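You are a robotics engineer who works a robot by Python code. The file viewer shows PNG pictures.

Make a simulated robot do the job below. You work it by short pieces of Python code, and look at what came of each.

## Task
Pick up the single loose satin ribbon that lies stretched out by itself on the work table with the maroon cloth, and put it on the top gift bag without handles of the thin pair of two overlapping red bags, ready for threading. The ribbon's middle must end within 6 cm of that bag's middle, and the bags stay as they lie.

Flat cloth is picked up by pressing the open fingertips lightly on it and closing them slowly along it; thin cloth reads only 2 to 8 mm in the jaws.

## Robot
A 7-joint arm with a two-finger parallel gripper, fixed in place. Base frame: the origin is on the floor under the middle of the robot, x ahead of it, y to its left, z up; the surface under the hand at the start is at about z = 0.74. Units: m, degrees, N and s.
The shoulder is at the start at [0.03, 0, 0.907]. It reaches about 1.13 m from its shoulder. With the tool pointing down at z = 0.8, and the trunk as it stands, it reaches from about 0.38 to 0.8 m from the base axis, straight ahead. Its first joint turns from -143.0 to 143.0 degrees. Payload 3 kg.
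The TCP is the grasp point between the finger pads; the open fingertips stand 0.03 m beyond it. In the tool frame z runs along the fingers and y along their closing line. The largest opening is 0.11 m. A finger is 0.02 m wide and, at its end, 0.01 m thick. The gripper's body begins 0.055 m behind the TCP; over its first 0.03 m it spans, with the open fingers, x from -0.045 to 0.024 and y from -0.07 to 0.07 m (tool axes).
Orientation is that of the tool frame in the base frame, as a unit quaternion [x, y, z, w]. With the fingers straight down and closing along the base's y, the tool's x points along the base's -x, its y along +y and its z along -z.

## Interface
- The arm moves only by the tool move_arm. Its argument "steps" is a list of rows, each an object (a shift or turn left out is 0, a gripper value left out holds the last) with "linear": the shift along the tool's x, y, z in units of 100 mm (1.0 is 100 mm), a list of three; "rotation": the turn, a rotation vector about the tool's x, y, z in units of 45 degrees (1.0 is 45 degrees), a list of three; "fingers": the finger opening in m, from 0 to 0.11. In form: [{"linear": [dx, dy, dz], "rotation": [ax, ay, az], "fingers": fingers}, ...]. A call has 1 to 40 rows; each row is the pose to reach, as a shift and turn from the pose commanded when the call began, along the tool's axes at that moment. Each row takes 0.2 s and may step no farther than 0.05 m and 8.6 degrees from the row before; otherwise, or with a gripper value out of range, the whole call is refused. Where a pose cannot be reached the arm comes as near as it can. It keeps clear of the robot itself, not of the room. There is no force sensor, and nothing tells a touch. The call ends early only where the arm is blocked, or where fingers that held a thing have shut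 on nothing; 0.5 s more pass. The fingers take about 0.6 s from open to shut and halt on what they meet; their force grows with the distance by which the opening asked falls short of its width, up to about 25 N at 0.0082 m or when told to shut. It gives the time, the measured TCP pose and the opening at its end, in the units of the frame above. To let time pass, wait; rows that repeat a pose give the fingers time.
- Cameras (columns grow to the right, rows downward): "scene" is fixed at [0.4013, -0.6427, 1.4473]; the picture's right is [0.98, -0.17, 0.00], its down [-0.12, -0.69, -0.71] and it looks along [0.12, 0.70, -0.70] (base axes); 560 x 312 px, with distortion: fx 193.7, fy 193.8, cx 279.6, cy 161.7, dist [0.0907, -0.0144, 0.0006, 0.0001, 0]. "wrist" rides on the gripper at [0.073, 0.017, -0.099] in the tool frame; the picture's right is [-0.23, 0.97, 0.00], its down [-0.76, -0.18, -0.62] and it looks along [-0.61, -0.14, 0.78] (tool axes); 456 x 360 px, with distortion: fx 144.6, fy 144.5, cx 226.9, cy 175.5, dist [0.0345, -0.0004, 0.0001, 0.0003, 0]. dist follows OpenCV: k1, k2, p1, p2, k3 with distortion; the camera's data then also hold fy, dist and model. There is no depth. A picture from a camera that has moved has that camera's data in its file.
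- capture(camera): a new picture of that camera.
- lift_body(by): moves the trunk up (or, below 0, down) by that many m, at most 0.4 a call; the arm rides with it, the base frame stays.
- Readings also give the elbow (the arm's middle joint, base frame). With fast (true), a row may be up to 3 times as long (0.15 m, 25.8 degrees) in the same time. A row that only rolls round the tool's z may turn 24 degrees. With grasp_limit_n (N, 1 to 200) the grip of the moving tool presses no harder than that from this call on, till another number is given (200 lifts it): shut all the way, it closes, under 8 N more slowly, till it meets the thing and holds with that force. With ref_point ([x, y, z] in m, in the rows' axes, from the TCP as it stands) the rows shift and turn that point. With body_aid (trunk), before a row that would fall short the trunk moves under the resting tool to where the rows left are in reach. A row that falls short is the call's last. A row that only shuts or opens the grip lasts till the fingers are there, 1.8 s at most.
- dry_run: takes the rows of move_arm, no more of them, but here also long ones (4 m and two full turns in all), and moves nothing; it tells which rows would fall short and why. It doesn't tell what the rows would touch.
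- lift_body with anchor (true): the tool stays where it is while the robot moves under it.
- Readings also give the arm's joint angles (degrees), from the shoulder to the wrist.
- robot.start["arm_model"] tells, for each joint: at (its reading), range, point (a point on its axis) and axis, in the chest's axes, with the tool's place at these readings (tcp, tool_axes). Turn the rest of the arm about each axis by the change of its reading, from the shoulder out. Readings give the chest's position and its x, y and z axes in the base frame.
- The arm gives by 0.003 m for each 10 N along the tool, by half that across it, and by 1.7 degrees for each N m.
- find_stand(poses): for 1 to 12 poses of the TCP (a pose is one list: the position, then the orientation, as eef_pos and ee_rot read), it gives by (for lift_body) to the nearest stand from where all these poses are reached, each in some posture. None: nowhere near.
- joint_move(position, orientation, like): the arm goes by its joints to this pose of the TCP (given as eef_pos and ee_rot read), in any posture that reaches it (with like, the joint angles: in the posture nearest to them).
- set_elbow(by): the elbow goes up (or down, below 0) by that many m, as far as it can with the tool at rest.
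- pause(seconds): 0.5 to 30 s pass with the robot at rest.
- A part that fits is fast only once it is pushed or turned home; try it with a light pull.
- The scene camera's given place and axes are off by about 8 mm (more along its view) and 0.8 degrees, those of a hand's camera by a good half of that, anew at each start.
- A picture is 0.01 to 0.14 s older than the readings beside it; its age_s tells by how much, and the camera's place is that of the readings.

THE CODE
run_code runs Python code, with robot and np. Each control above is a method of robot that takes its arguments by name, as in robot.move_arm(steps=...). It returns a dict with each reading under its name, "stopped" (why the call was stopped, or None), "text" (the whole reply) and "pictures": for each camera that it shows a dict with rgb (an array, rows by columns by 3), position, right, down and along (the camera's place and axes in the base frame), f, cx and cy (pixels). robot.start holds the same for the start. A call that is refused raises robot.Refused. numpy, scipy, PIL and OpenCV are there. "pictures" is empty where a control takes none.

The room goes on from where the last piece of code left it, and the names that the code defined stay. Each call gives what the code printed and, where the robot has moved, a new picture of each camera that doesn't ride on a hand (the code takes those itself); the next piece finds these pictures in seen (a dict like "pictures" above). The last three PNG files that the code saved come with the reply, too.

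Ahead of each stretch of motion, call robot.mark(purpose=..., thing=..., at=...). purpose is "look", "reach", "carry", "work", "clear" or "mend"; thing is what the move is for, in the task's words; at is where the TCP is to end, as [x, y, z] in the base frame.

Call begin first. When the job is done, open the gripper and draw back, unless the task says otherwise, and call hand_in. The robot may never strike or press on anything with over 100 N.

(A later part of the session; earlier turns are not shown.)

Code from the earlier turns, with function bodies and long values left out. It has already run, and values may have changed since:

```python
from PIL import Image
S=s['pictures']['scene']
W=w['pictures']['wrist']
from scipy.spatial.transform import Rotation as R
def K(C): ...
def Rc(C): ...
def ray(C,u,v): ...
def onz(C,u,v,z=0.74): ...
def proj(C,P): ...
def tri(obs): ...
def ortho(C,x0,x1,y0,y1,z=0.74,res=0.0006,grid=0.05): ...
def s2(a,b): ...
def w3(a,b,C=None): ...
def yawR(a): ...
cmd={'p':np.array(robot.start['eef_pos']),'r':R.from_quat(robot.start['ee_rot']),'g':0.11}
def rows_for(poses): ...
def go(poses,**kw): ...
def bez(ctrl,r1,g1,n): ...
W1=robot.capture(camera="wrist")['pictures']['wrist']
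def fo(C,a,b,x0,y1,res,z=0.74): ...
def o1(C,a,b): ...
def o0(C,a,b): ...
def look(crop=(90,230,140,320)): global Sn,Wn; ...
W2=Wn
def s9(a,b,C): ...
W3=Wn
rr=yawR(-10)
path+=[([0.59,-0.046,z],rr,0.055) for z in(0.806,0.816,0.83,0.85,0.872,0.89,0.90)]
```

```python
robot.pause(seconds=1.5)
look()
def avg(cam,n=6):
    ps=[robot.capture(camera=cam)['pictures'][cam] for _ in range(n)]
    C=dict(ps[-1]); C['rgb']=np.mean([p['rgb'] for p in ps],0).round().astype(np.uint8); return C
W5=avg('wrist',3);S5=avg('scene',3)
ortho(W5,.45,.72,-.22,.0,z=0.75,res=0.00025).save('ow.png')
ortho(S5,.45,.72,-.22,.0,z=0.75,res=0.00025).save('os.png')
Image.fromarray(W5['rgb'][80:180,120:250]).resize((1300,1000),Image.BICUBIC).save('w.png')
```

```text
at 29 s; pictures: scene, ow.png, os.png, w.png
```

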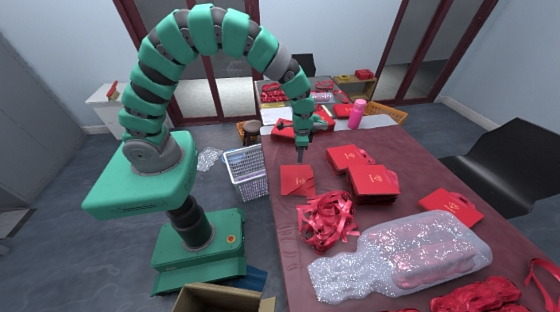

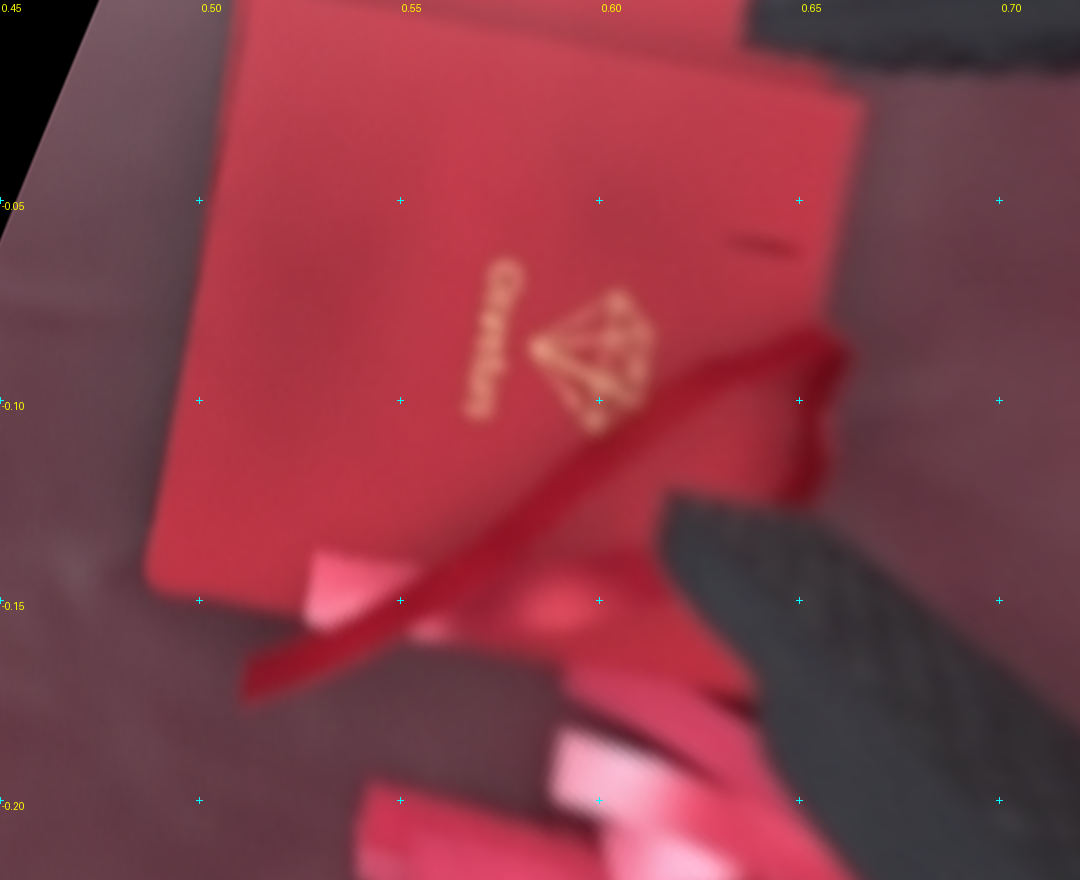

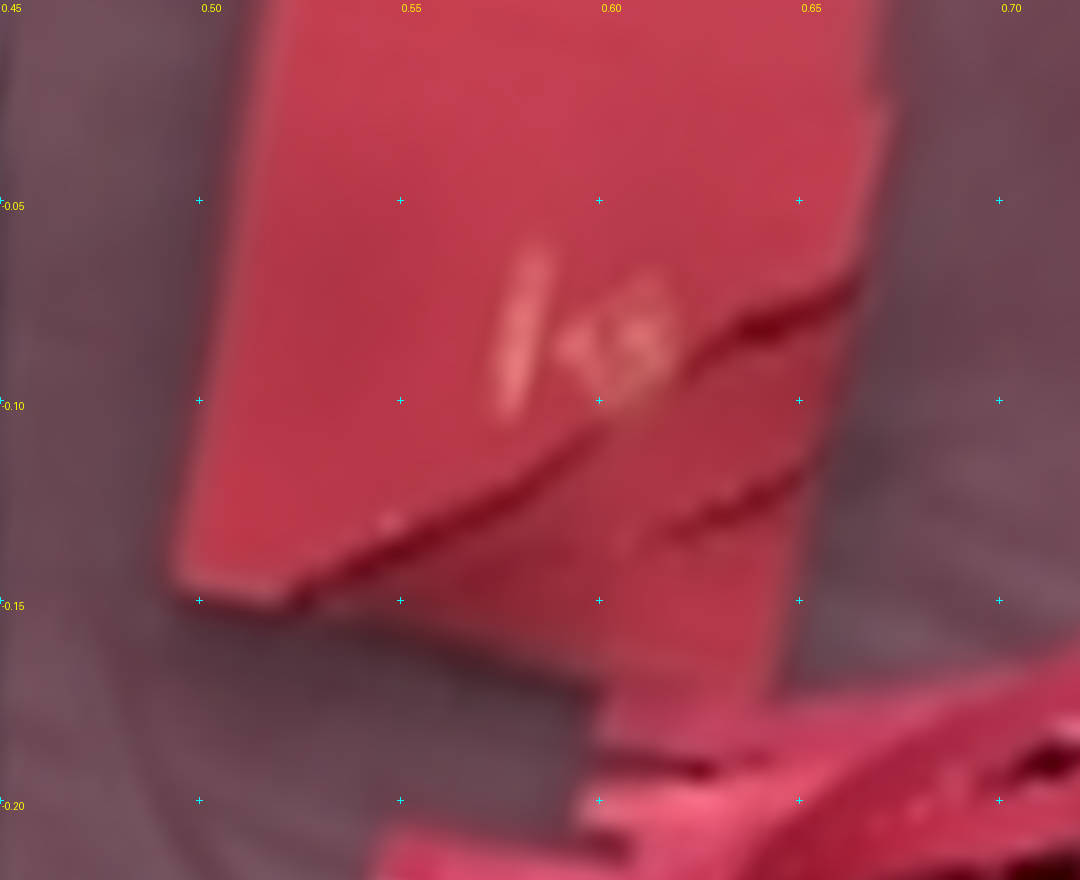

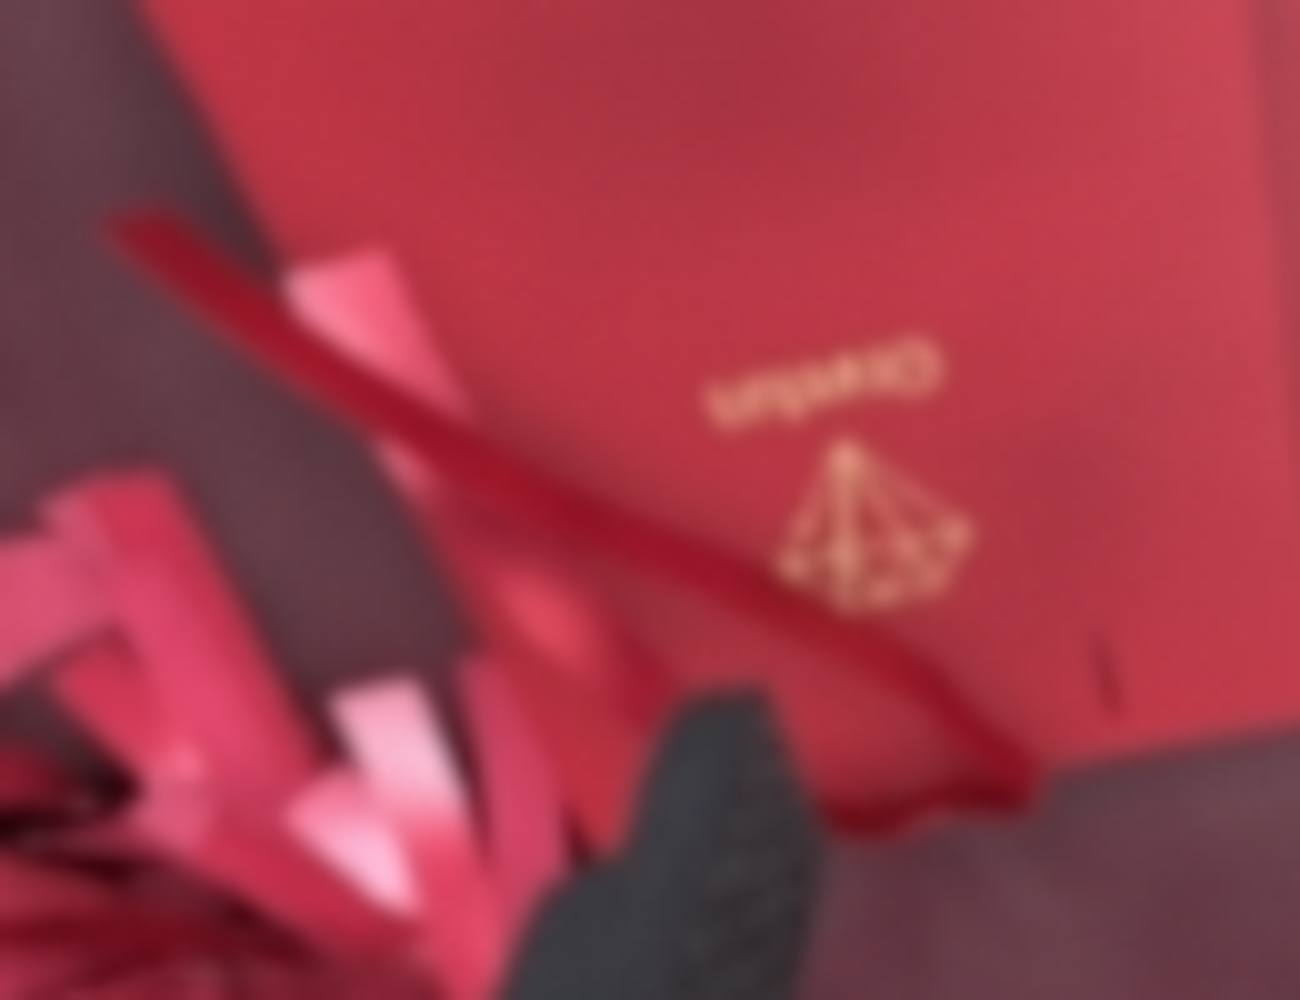

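```python
from scipy.optimize import least_squares
def o5(C,a,b): return fo(C,a,b,.45,.0,.00025,0.75)
feats={
 'cNear':[w3(520,177,W3),w3(677,235,W),o5(W5,143,589)],
 'cTopFar':[w3(782,436,W3),w3(425,282,W2),w3(501,252,W1),o5(W5,868,101),o0(W,537,705)],
 'cLowFar':[w3(836,422,W3),w3(602,300,W2),w3(622,269,W1)],
 'cLowNear':[w3(876,137,W3),w3(942,205,W),w3(797,88,W5)],
 'slit1':[o1(W1,481,807),o0(W,496,768),o5(W5,763,246),w3(727,417,W3),w3(180,108,W2)],
 'logoTip':[o5(W5,533,348),o0(W,392,812)],
 'eB1':[w3(312,415,W1),w3(207,495,W2)],'eB2':[w3(341,446,W1),w3(250,528,W2)],
 'eA':[o1(W1,411,199),o0(W,437,383)],'eB':[o1(W1,753,937),o0(W,662,867),w3(229,512,W2)]}
names=list(feats)
def adj(C,x):
    D=dict(C); M=Rc(C); D['position']=C['position']+M.T@x[:3]; M2=R.from_rotvec(x[3:6]).as_matrix()@M
    D['right'],D['down'],D['along']=M2; return D
def f(x):
    e=list(x[:3]/0.004)+list(x[3:6]/0.007)
    for i,n in enumerate(names):
        P=x[6+3*i:9+3*i]
        for C,u,v in feats[n]: e+=list((proj(adj(C,x),P)-[u,v])/0.5)
        if n[0]=='e': e.append((P[2]-0.741)/0.001)
    return np.array(e)
x0=np.r_[np.zeros(6),np.concatenate([tri(feats[n])[0] for n in names])]
sol=least_squares(f,x0); X=sol.x; print(X[:3],np.degrees(X[3:6]),sol.cost)
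for i,n in enumerate(names): print(n,X[6+3*i:9+3*i].round(4))
A5=adj(W5,X)
for a,b in[(815,325),(760,345),(700,368),(640,405)]: print('foot',onz(A5,*o5(W5,a,b)[1:],z=0.749).round(4))
for a,b in[(850,352),(770,372),(710,398),(650,440)]: print('top',onz(A5,*o5(W5,a,b)[1:],z=0.764).round(4))
```

```text
[0.0029527  0.00254059 0.00471551] [-0.50550948 -0.03225607 -0.93991145] 23.738764271003195
cNear [ 0.4889 -0.1397  0.7502]
cTopFar [ 0.6668 -0.0228  0.7537]
cLowFar [0.6677 0.017  0.7489]
cLowNear [0.5185 0.0417 0.741 ]
slit1 [ 0.6429 -0.0586  0.7529]
logoTip [ 0.5868 -0.0836  0.7466]
eB1 [ 0.7413 -0.1183  0.7412]
eB2 [ 0.7553 -0.112   0.7413]
eA [0.619  0.1747 0.7411]
eB [ 0.749  -0.1165  0.7405]
foot [ 0.6564 -0.0782  0.749 ]
foot [ 0.6427 -0.083   0.749 ]
foot [ 0.6278 -0.0885  0.749 ]
foot [ 0.6128 -0.0975  0.749 ]
top [ 0.6564 -0.0809  0.764 ]
top [ 0.6378 -0.0853  0.764 ]
top [ 0.6237 -0.0911  0.764 ]
top [ 0.6096 -0.1007  0.764 ]
at 29 s; pictures: none, as the robot has not moved
```

```python
robot.mark(purpose="mend",thing="loose satin ribbon",at=[0.629,-0.088,0.784])
path=bez([[0.629,-0.088,0.88],[0.629,-0.088,0.83],[0.629,-0.088,0.784]],yawR(22),0.028,12)
r0_,g0_=cmd['r'],cmd['g']
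path=[(p,yawR(-10+32*(lambda t:t*t*(3-2*t))(min(1,(i+1)/8))),max(0.028,0.055-0.0045*(i+1))) for i,(p,_,_) in enumerate(path)]
r=go(path)
look(); W6=Wn
ortho(adj(Wn,X),.45,.72,-.22,.0,z=0.75,res=0.00025).save('ow.png')
```

```text
time: 31.5
eef_pos: [0.6276, -0.0884, 0.7843]
ee_rot: [-0.188, 0.982, 0.0, 0.0]
grip_width: 0.0278
joint angles: [0.7, 19.0, 7.4, 19.4, -11.3, 15.1, -26.9]
elbow: [0.4755, -0.076, 1.2092]
joints allow a turn about the tool's z of: [200.0, -140.0]
trunk travel left (down, up): [-0.286, 0.204]
chest position: [0.0005, 0.0007, 0.9909]
chest axes: [[1.0, 0.0, -0.0008], [0.0, 1.0, 0.0], [0.0008, 0.0, 1.0]] 
stopped: None cmd [ 0.629 -0.088  0.784]
at 32 s; pictures: scene, w.png, s2.png, ow.png
```

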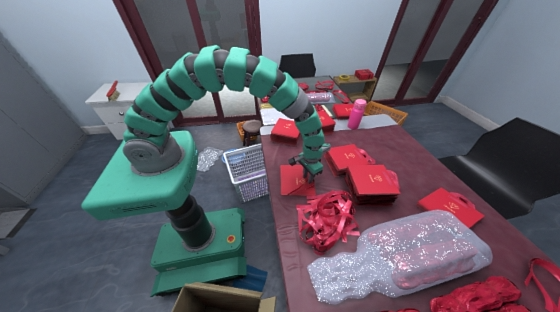

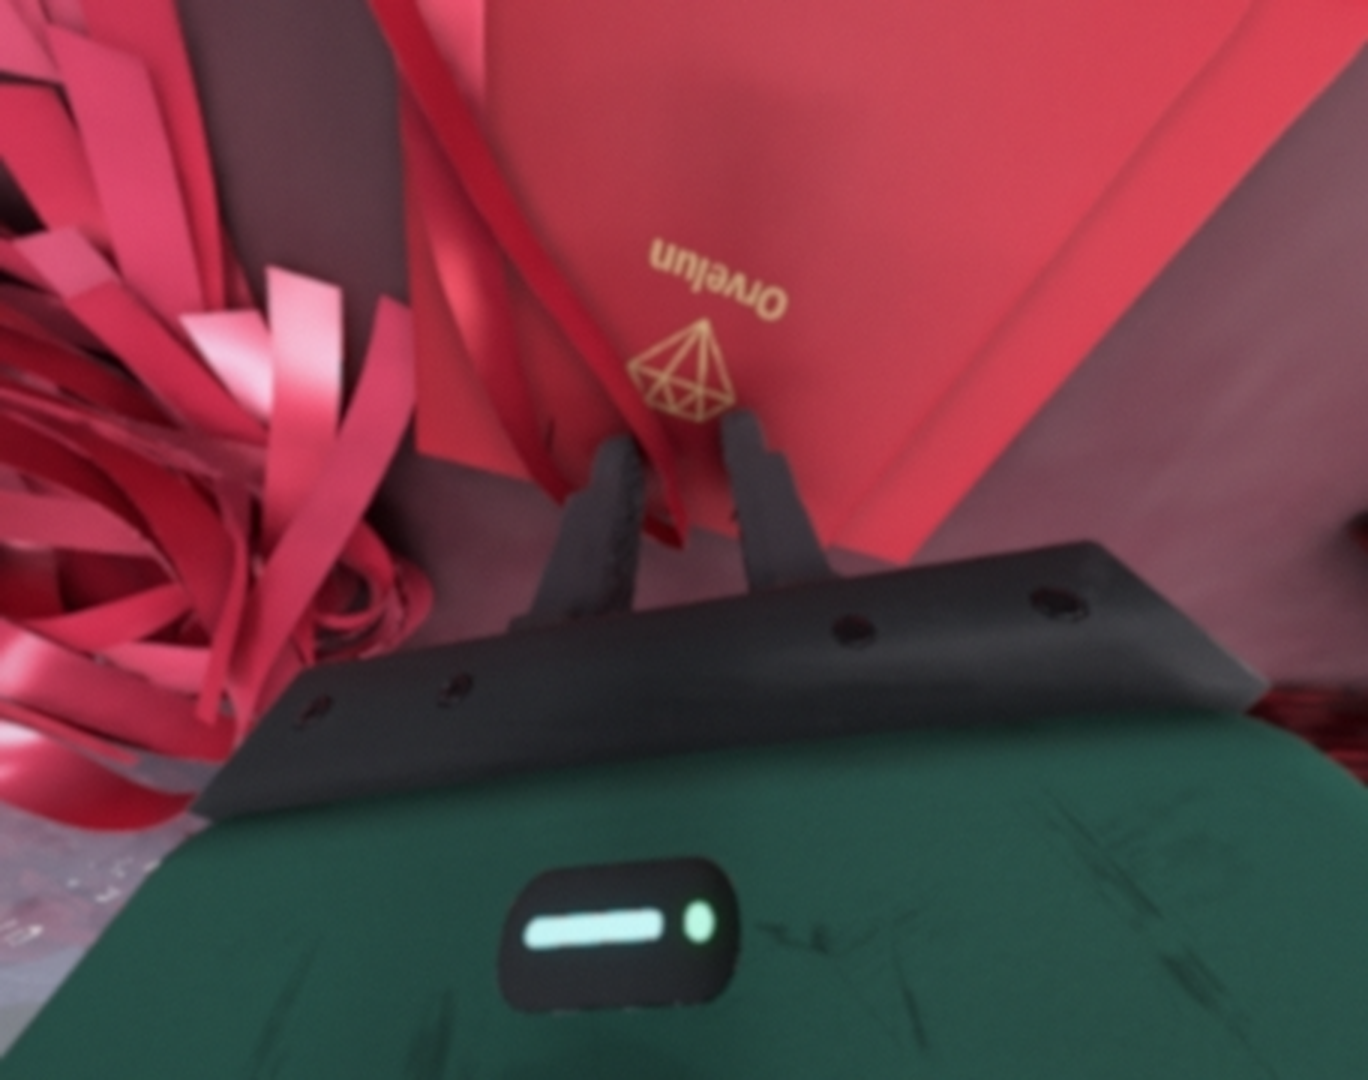

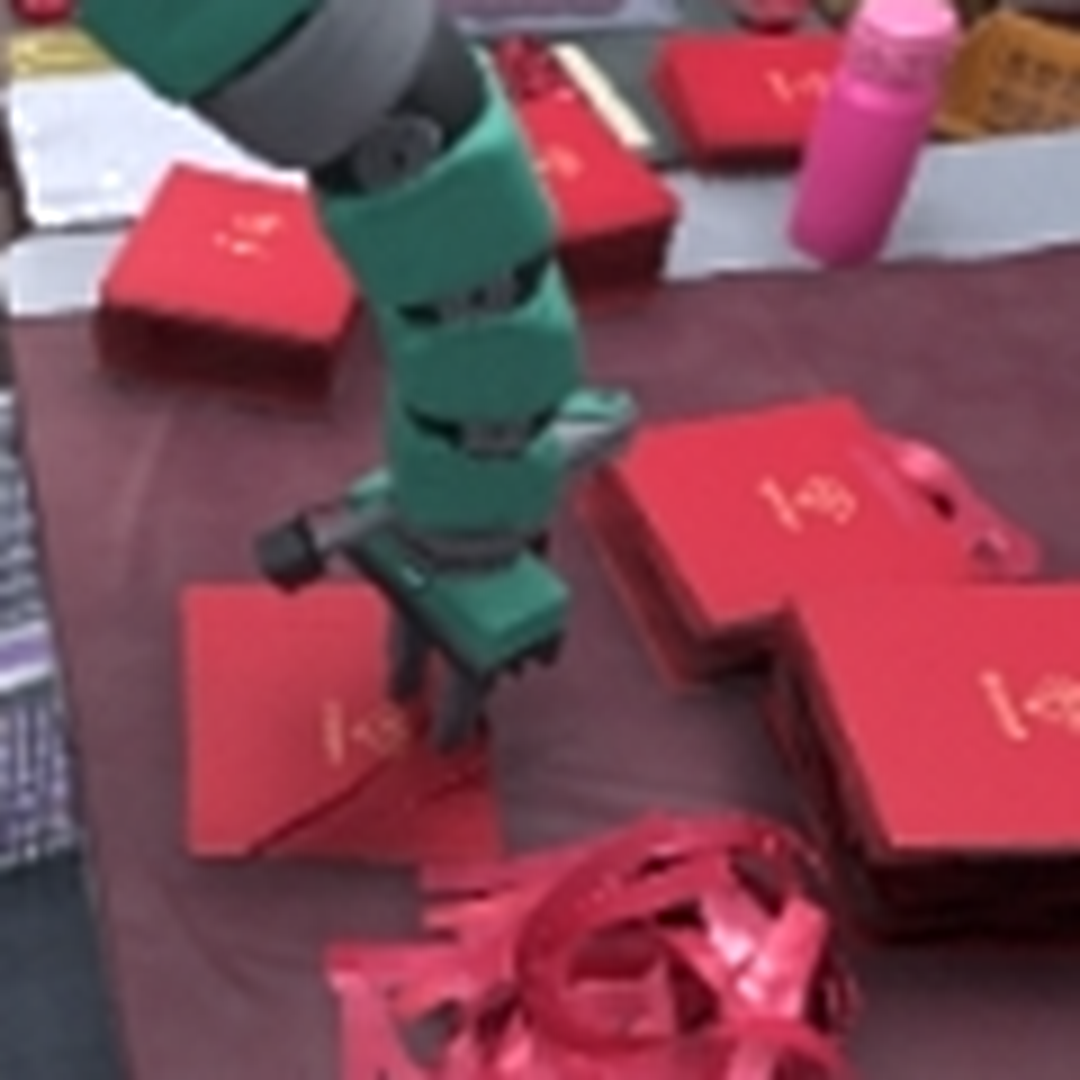

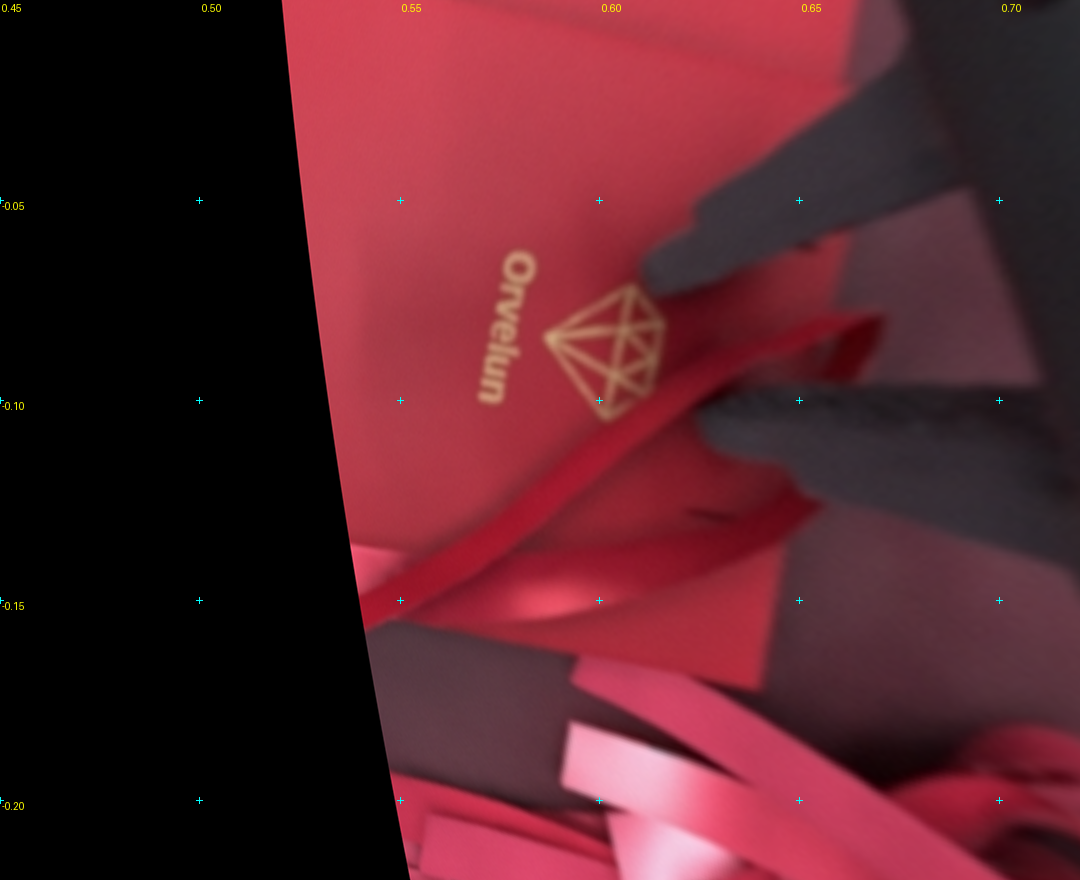

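```python
robot.mark(purpose="mend",thing="loose satin ribbon",at=[0.575,-0.062,0.785])
p0=cmd['p'].copy()
arc=[(p,q,0.0) for p,q,_ in bez([p0+[0,0.005,0.012],[0.60,-0.062,0.80],[0.577,-0.062,0.795],[0.575,-0.062,0.785]],yawR(22),0.0,11)]
r=go([(p0,cmd['r'],0.014),(p0,cmd['r'],0.0)]+arc)
look()
ortho(adj(Wn,X),.43,.70,-.22,.0,z=0.75,res=0.00025).save('ow.png')
```

```text
time: 35.0
eef_pos: [0.5733, -0.063, 0.7857]
ee_rot: [-0.188, 0.982, 0.0, -0.001]
grip_width: 0.0019
joint angles: [2.2, 16.8, 5.2, 23.7, -11.8, 11.7, -22.3]
elbow: [0.4516, -0.0603, 1.2318]
joints allow a turn about the tool's z of: [220.0, -160.0]
trunk travel left (down, up): [-0.286, 0.204]
chest position: [0.0003, 0.0007, 0.9909]
chest axes: [[1.0, 0.0, -0.0006], [0.0, 1.0, 0.0], [0.0006, 0.0, 1.0]] 
stopped: None cmd [ 0.575 -0.062  0.785]
at 35 s; pictures: scene, w.png, s2.png, ow.png
```

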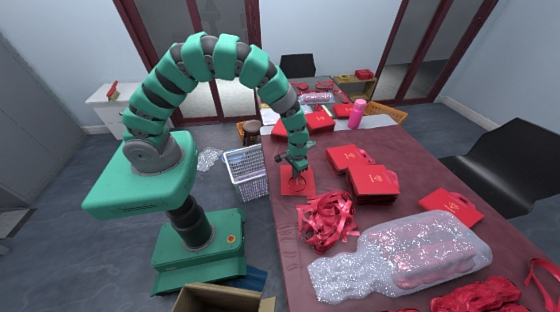

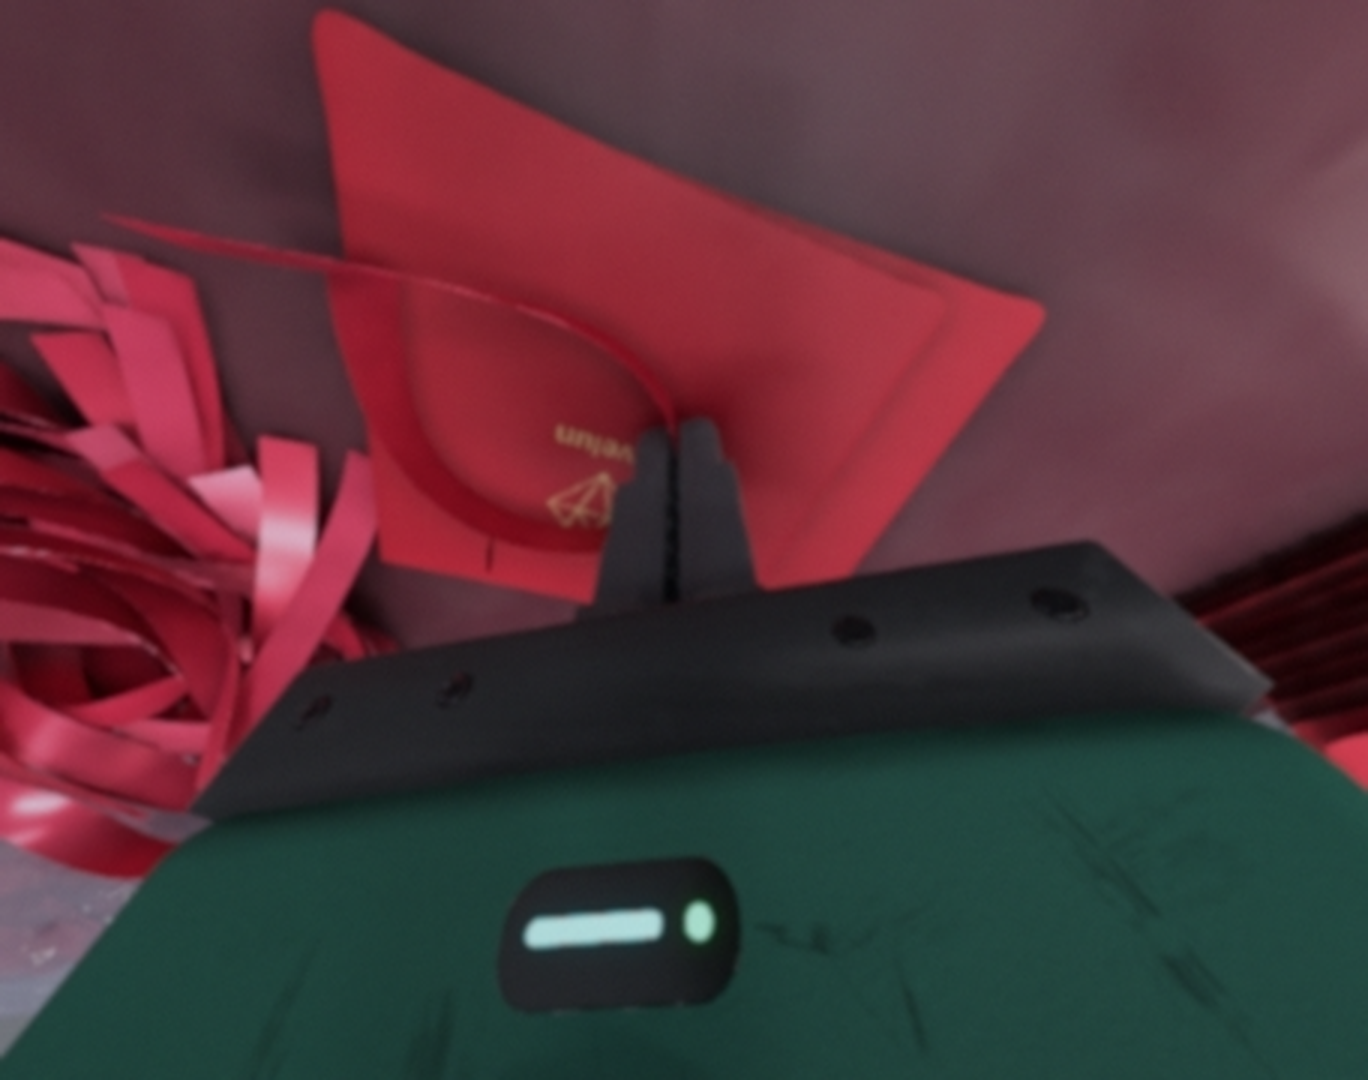

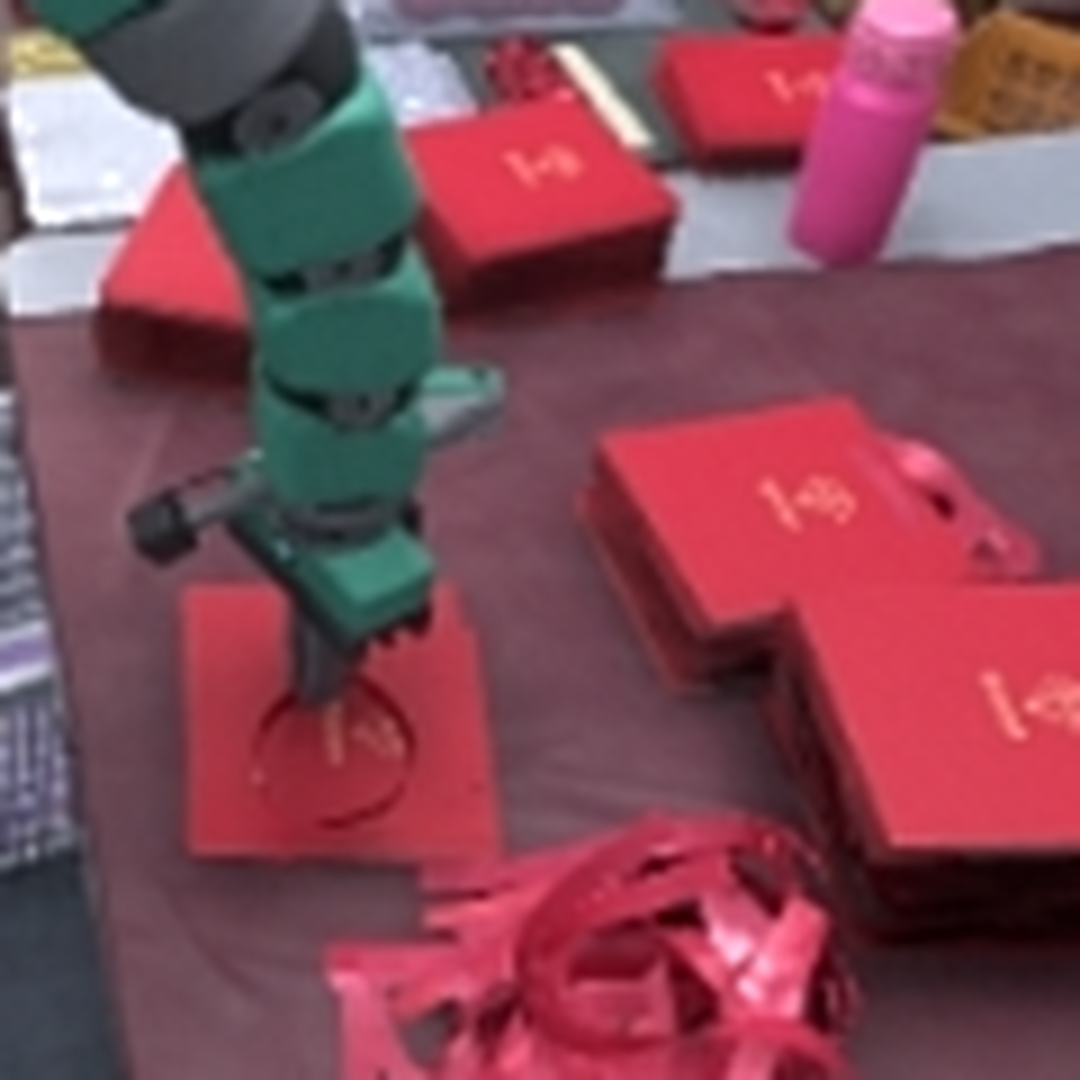

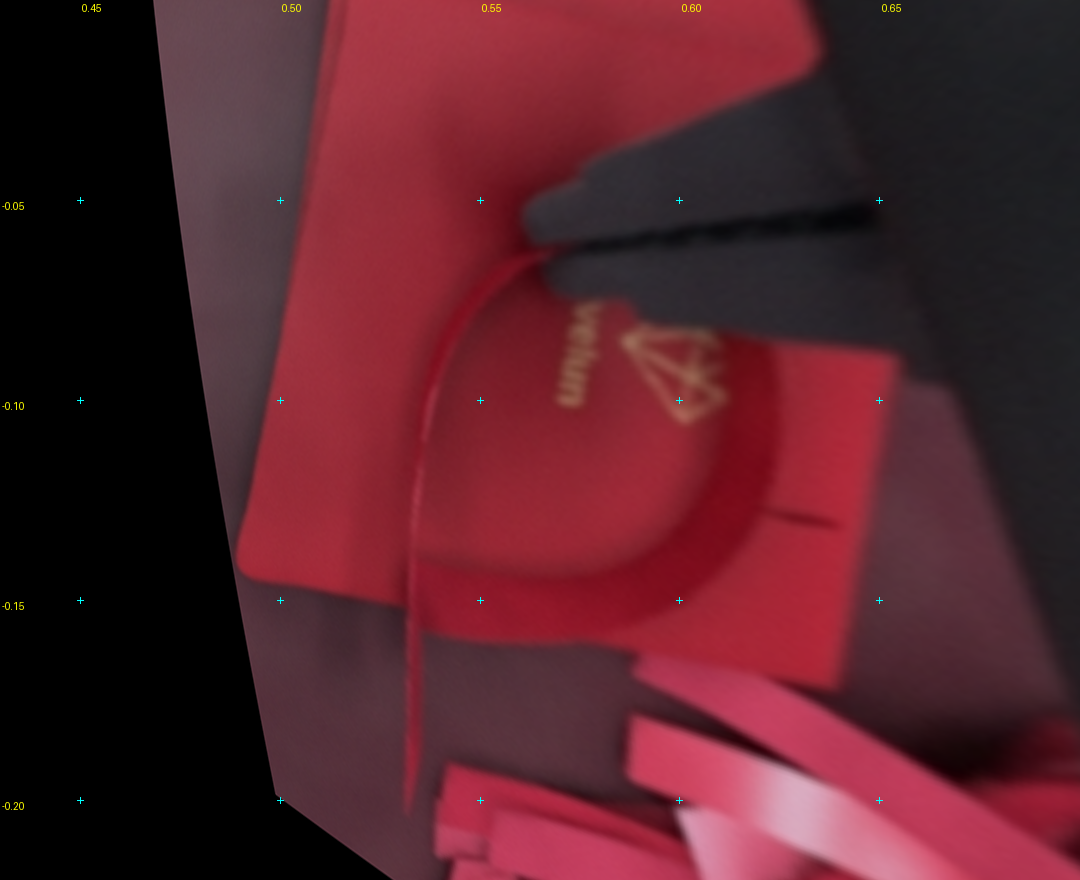

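```python
robot.mark(purpose="mend",thing="loose satin ribbon",at=[0.575,-0.044,0.785])
rr=yawR(22)
r=go([([0.575,y,0.785],rr,0.0) for y in(-0.059,-0.053,-0.047,-0.044)])
Wa=robot.capture(camera="wrist")['pictures']['wrist']
robot.mark(purpose="clear",thing="loose satin ribbon",at=[0.575,-0.044,0.92])
path=[([0.575,-0.044,0.785],rr,0.014),([0.575,-0.044,0.787],rr,0.022),([0.575,-0.044,0.793],rr,0.026),([0.575,-0.044,0.803],rr,0.030)]
path+=[([0.575,-0.044,z],rr,g) for z,g in((0.818,0.04),(0.84,0.06),(0.865,0.08),(0.89,0.1),(0.91,0.11),(0.92,0.11))]
r=go(path)
look()
ortho(adj(Wa,X),.43,.70,-.22,.03,z=0.75,res=0.0003).save('oa.png')
ortho(adj(Wn,X),.43,.70,-.22,.03,z=0.75,res=0.00025).save('ow.png')
```

```text
time: 36.3
eef_pos: [0.5741, -0.0438, 0.7866]
ee_rot: [-0.189, 0.982, 0.0, -0.002]
grip_width: 0.0019
joint angles: [0.8, 16.7, 4.7, 23.8, -10.8, 11.6, -20.9]
elbow: [0.456, -0.0452, 1.2299]
joints allow a turn about the tool's z of: [210.0, -160.0]
trunk travel left (down, up): [-0.286, 0.204]
chest position: [0.0003, 0.0007, 0.9909]
chest axes: [[1.0, 0.0, -0.0006], [0.0, 1.0, 0.0], [0.0006, 0.0, 1.0]] 
stopped: None cmd [ 0.575 -0.044  0.785]
time: 39.0
eef_pos: [0.5736, -0.0444, 0.92]
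ee_rot: [-0.189, 0.982, 0.001, 0.001]
grip_width: 0.1098
joint angles: [0.1, 12.2, 5.1, 22.8, -10.3, 17.4, -21.6]
elbow: [0.4039, -0.0452, 1.3292]
joints allow a turn about the tool's z of: [210.0, -160.0]
trunk travel left (down, up): [-0.286, 0.204]
chest position: [0.0004, 0.0007, 0.9909]
chest axes: [[1.0, 0.0, -0.0008], [0.0, 1.0, 0.0], [0.0008, 0.0, 1.0]] 
stopped: None cmd [ 0.575 -0.044  0.92 ]
at 39 s; pictures: scene, s2.png, oa.png, ow.png
```

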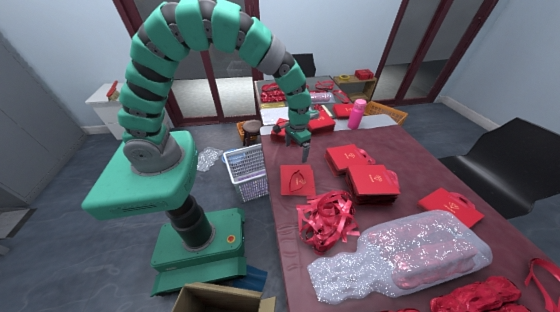

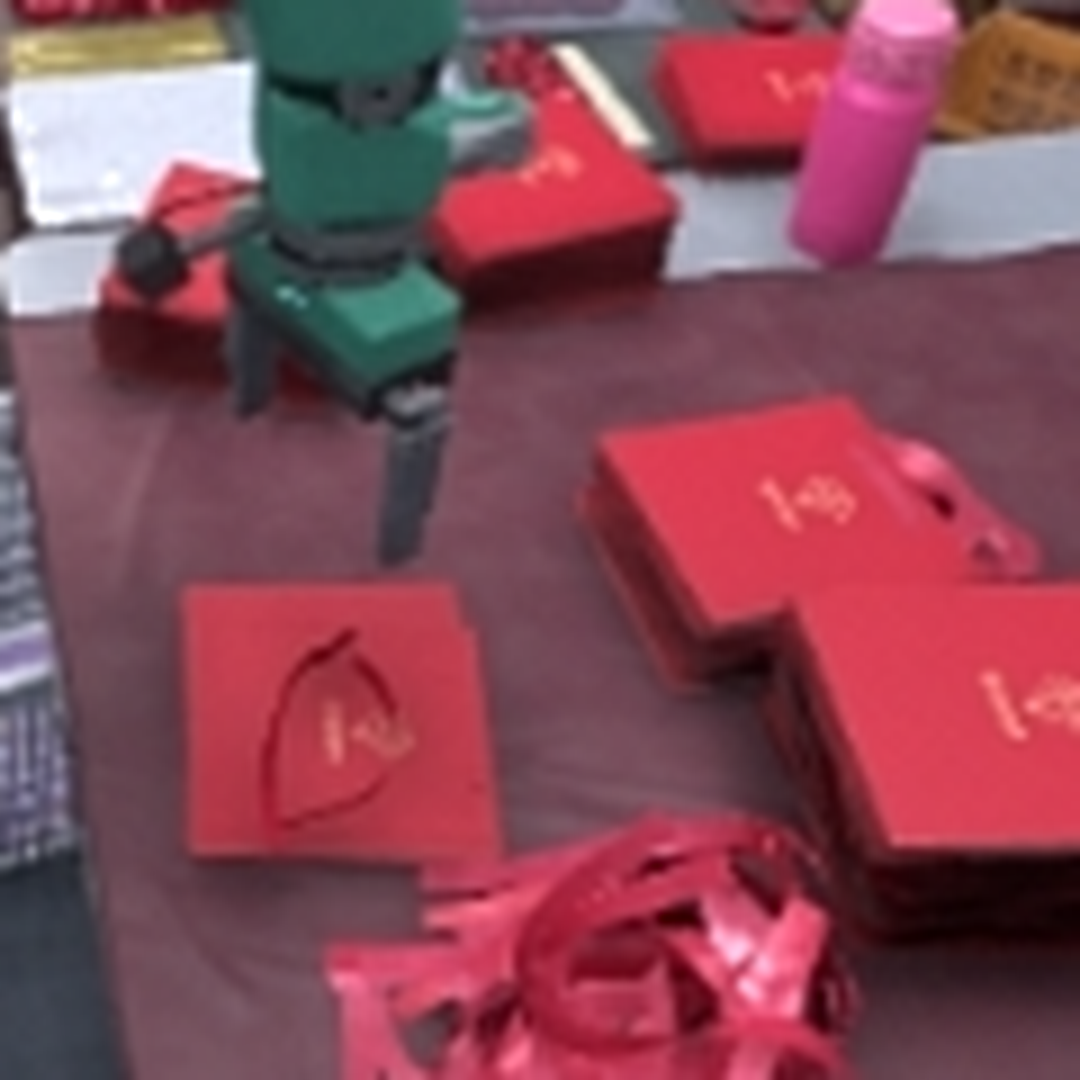

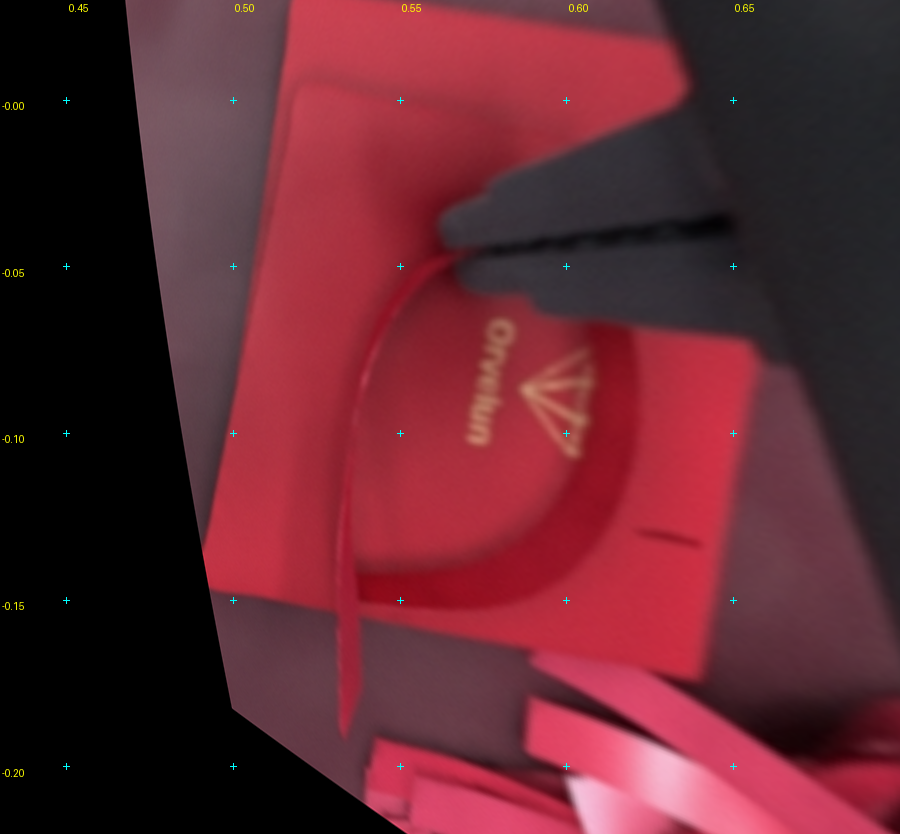

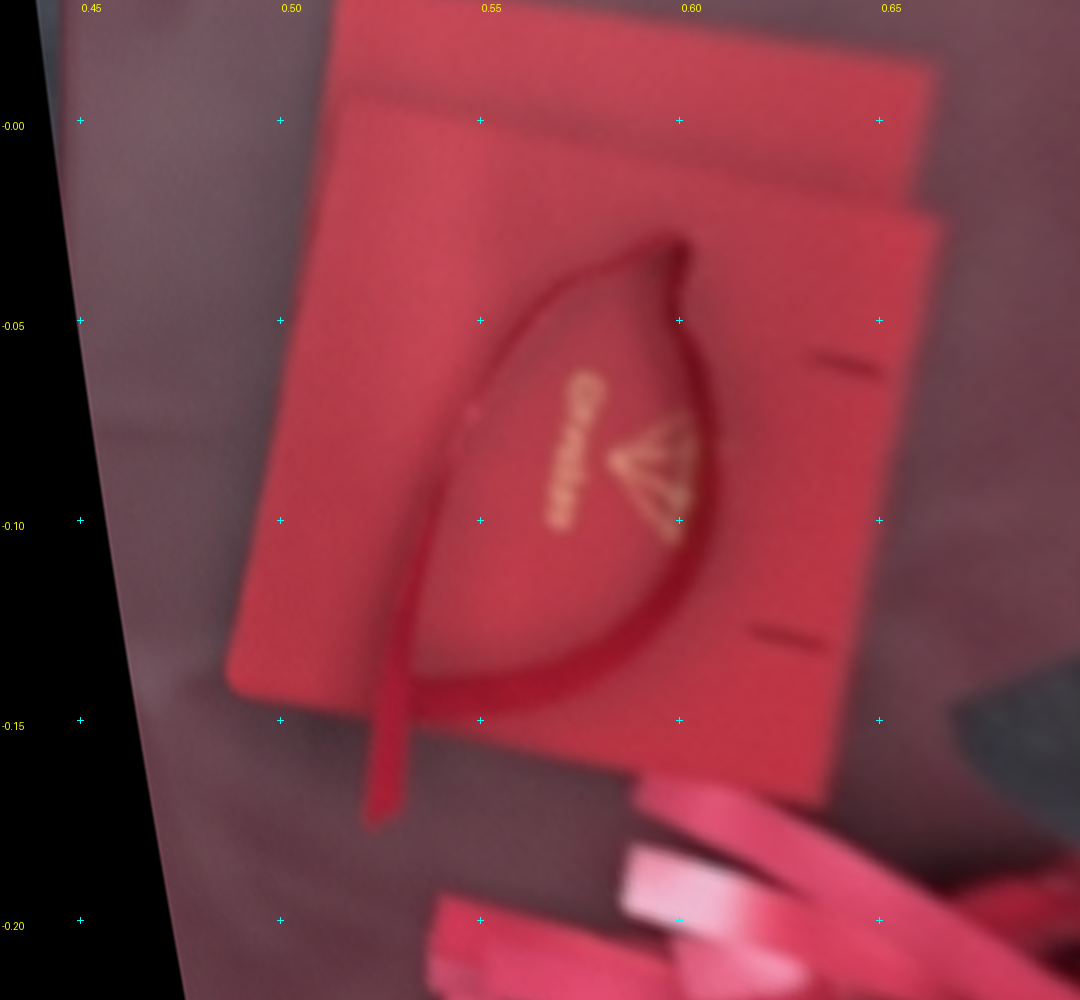

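```python
robot.pause(seconds=6)
W7=avg('wrist',3); S7=avg('scene',2)
ortho(adj(W7,X),.43,.70,-.22,.03,z=0.75,res=0.00025).save('ow.png')
def pt(a,b,z):
    A=adj(W7,X); return onz(A,*fo(A,a,b,.43,.03,.00025,0.75)[1:],z=z)[:2]
bag=np.mean([pt(a,b,.75) for a,b in[(224,692),(824,806),(947,219),(340,98)]],0)
L=np.array([pt(a,b,.757) for a,b in[(382,822),(393,700),(420,550),(465,415),(520,325),(565,280),(620,260),(678,238),(672,305),(700,380),(712,470),(690,570),(630,650),(540,693),(405,700)]])
sl=np.linalg.norm(np.diff(L,axis=0),axis=1); cs_=np.r_[0,np.cumsum(sl)]
cen=((L[1:]+L[:-1])/2*sl[:,None]).sum(0)/sl.sum(); mid=np.array([np.interp(cs_[-1]/2,cs_,L[:,k]) for k in(0,1)])
print('len',cs_[-1],'bag',bag,'centroid',np.linalg.norm(cen-bag),'mid',np.linalg.norm(mid-bag))
Image.fromarray(np.hstack([S['rgb'][90:312,250:500],S7['rgb'][90:312,250:500]])).resize((1500,666),Image.LANCZOS).save('cmp.png')
```

```text
len 0.3365346690922593 bag [ 0.57594072 -0.08339155] centroid 0.01678850721748119 mid 0.05484066180197344
at 45 s; pictures: scene, ow.png, cmp.png
```

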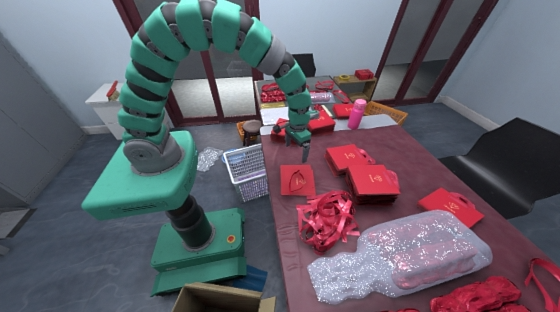

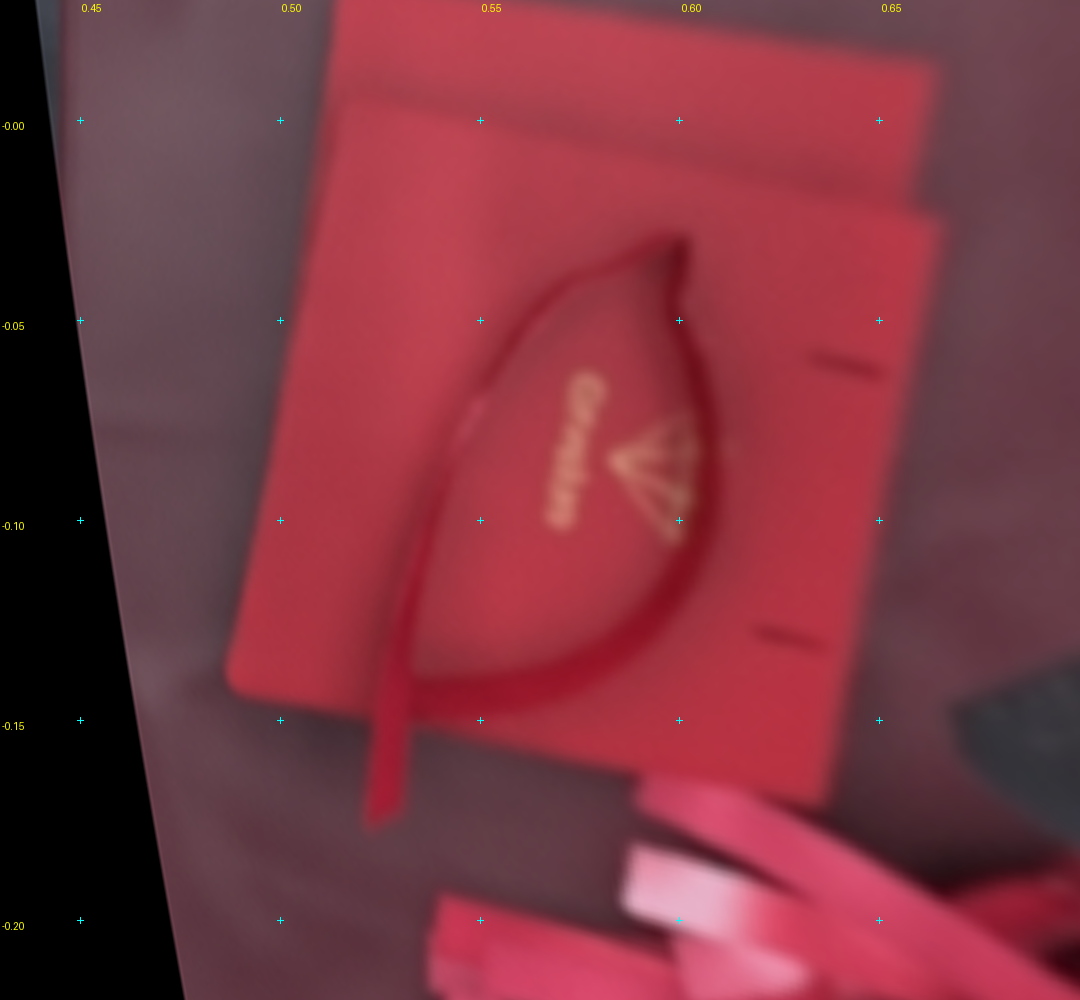

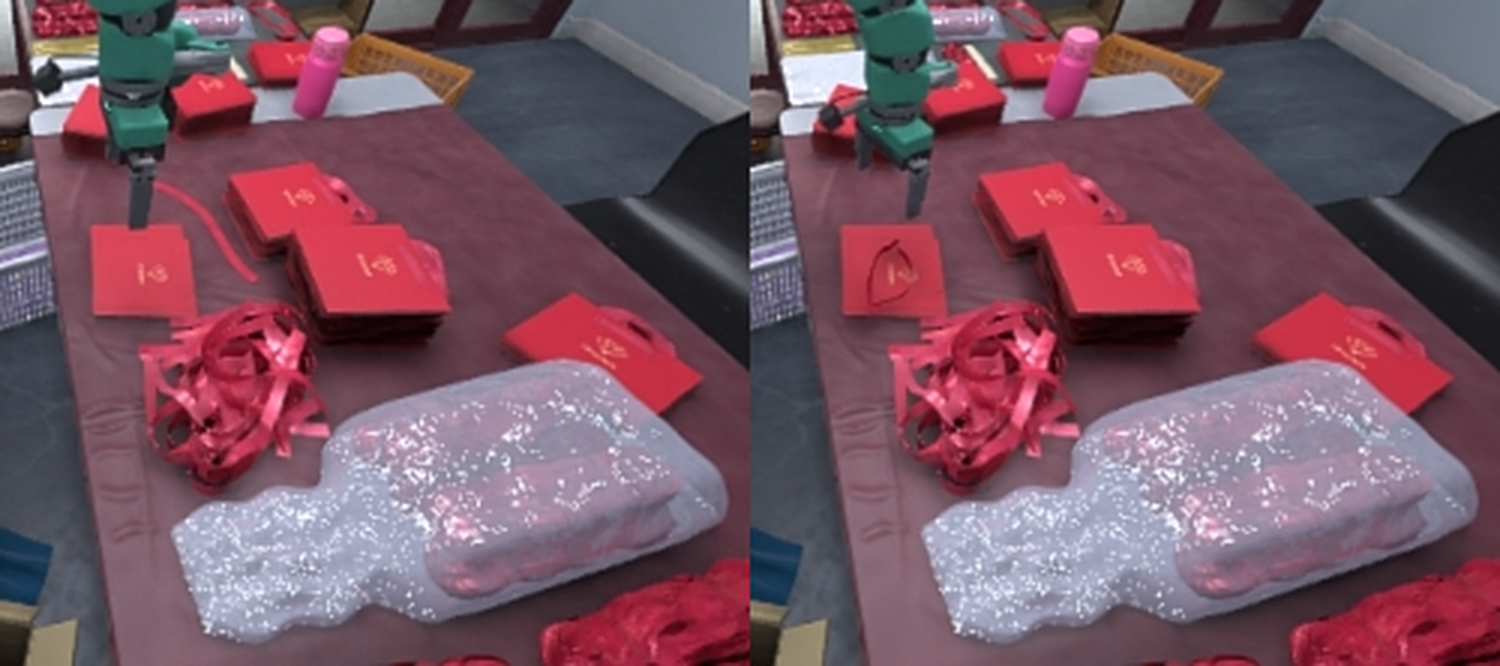

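Request:
hand_in()

```text
Handed in.
```

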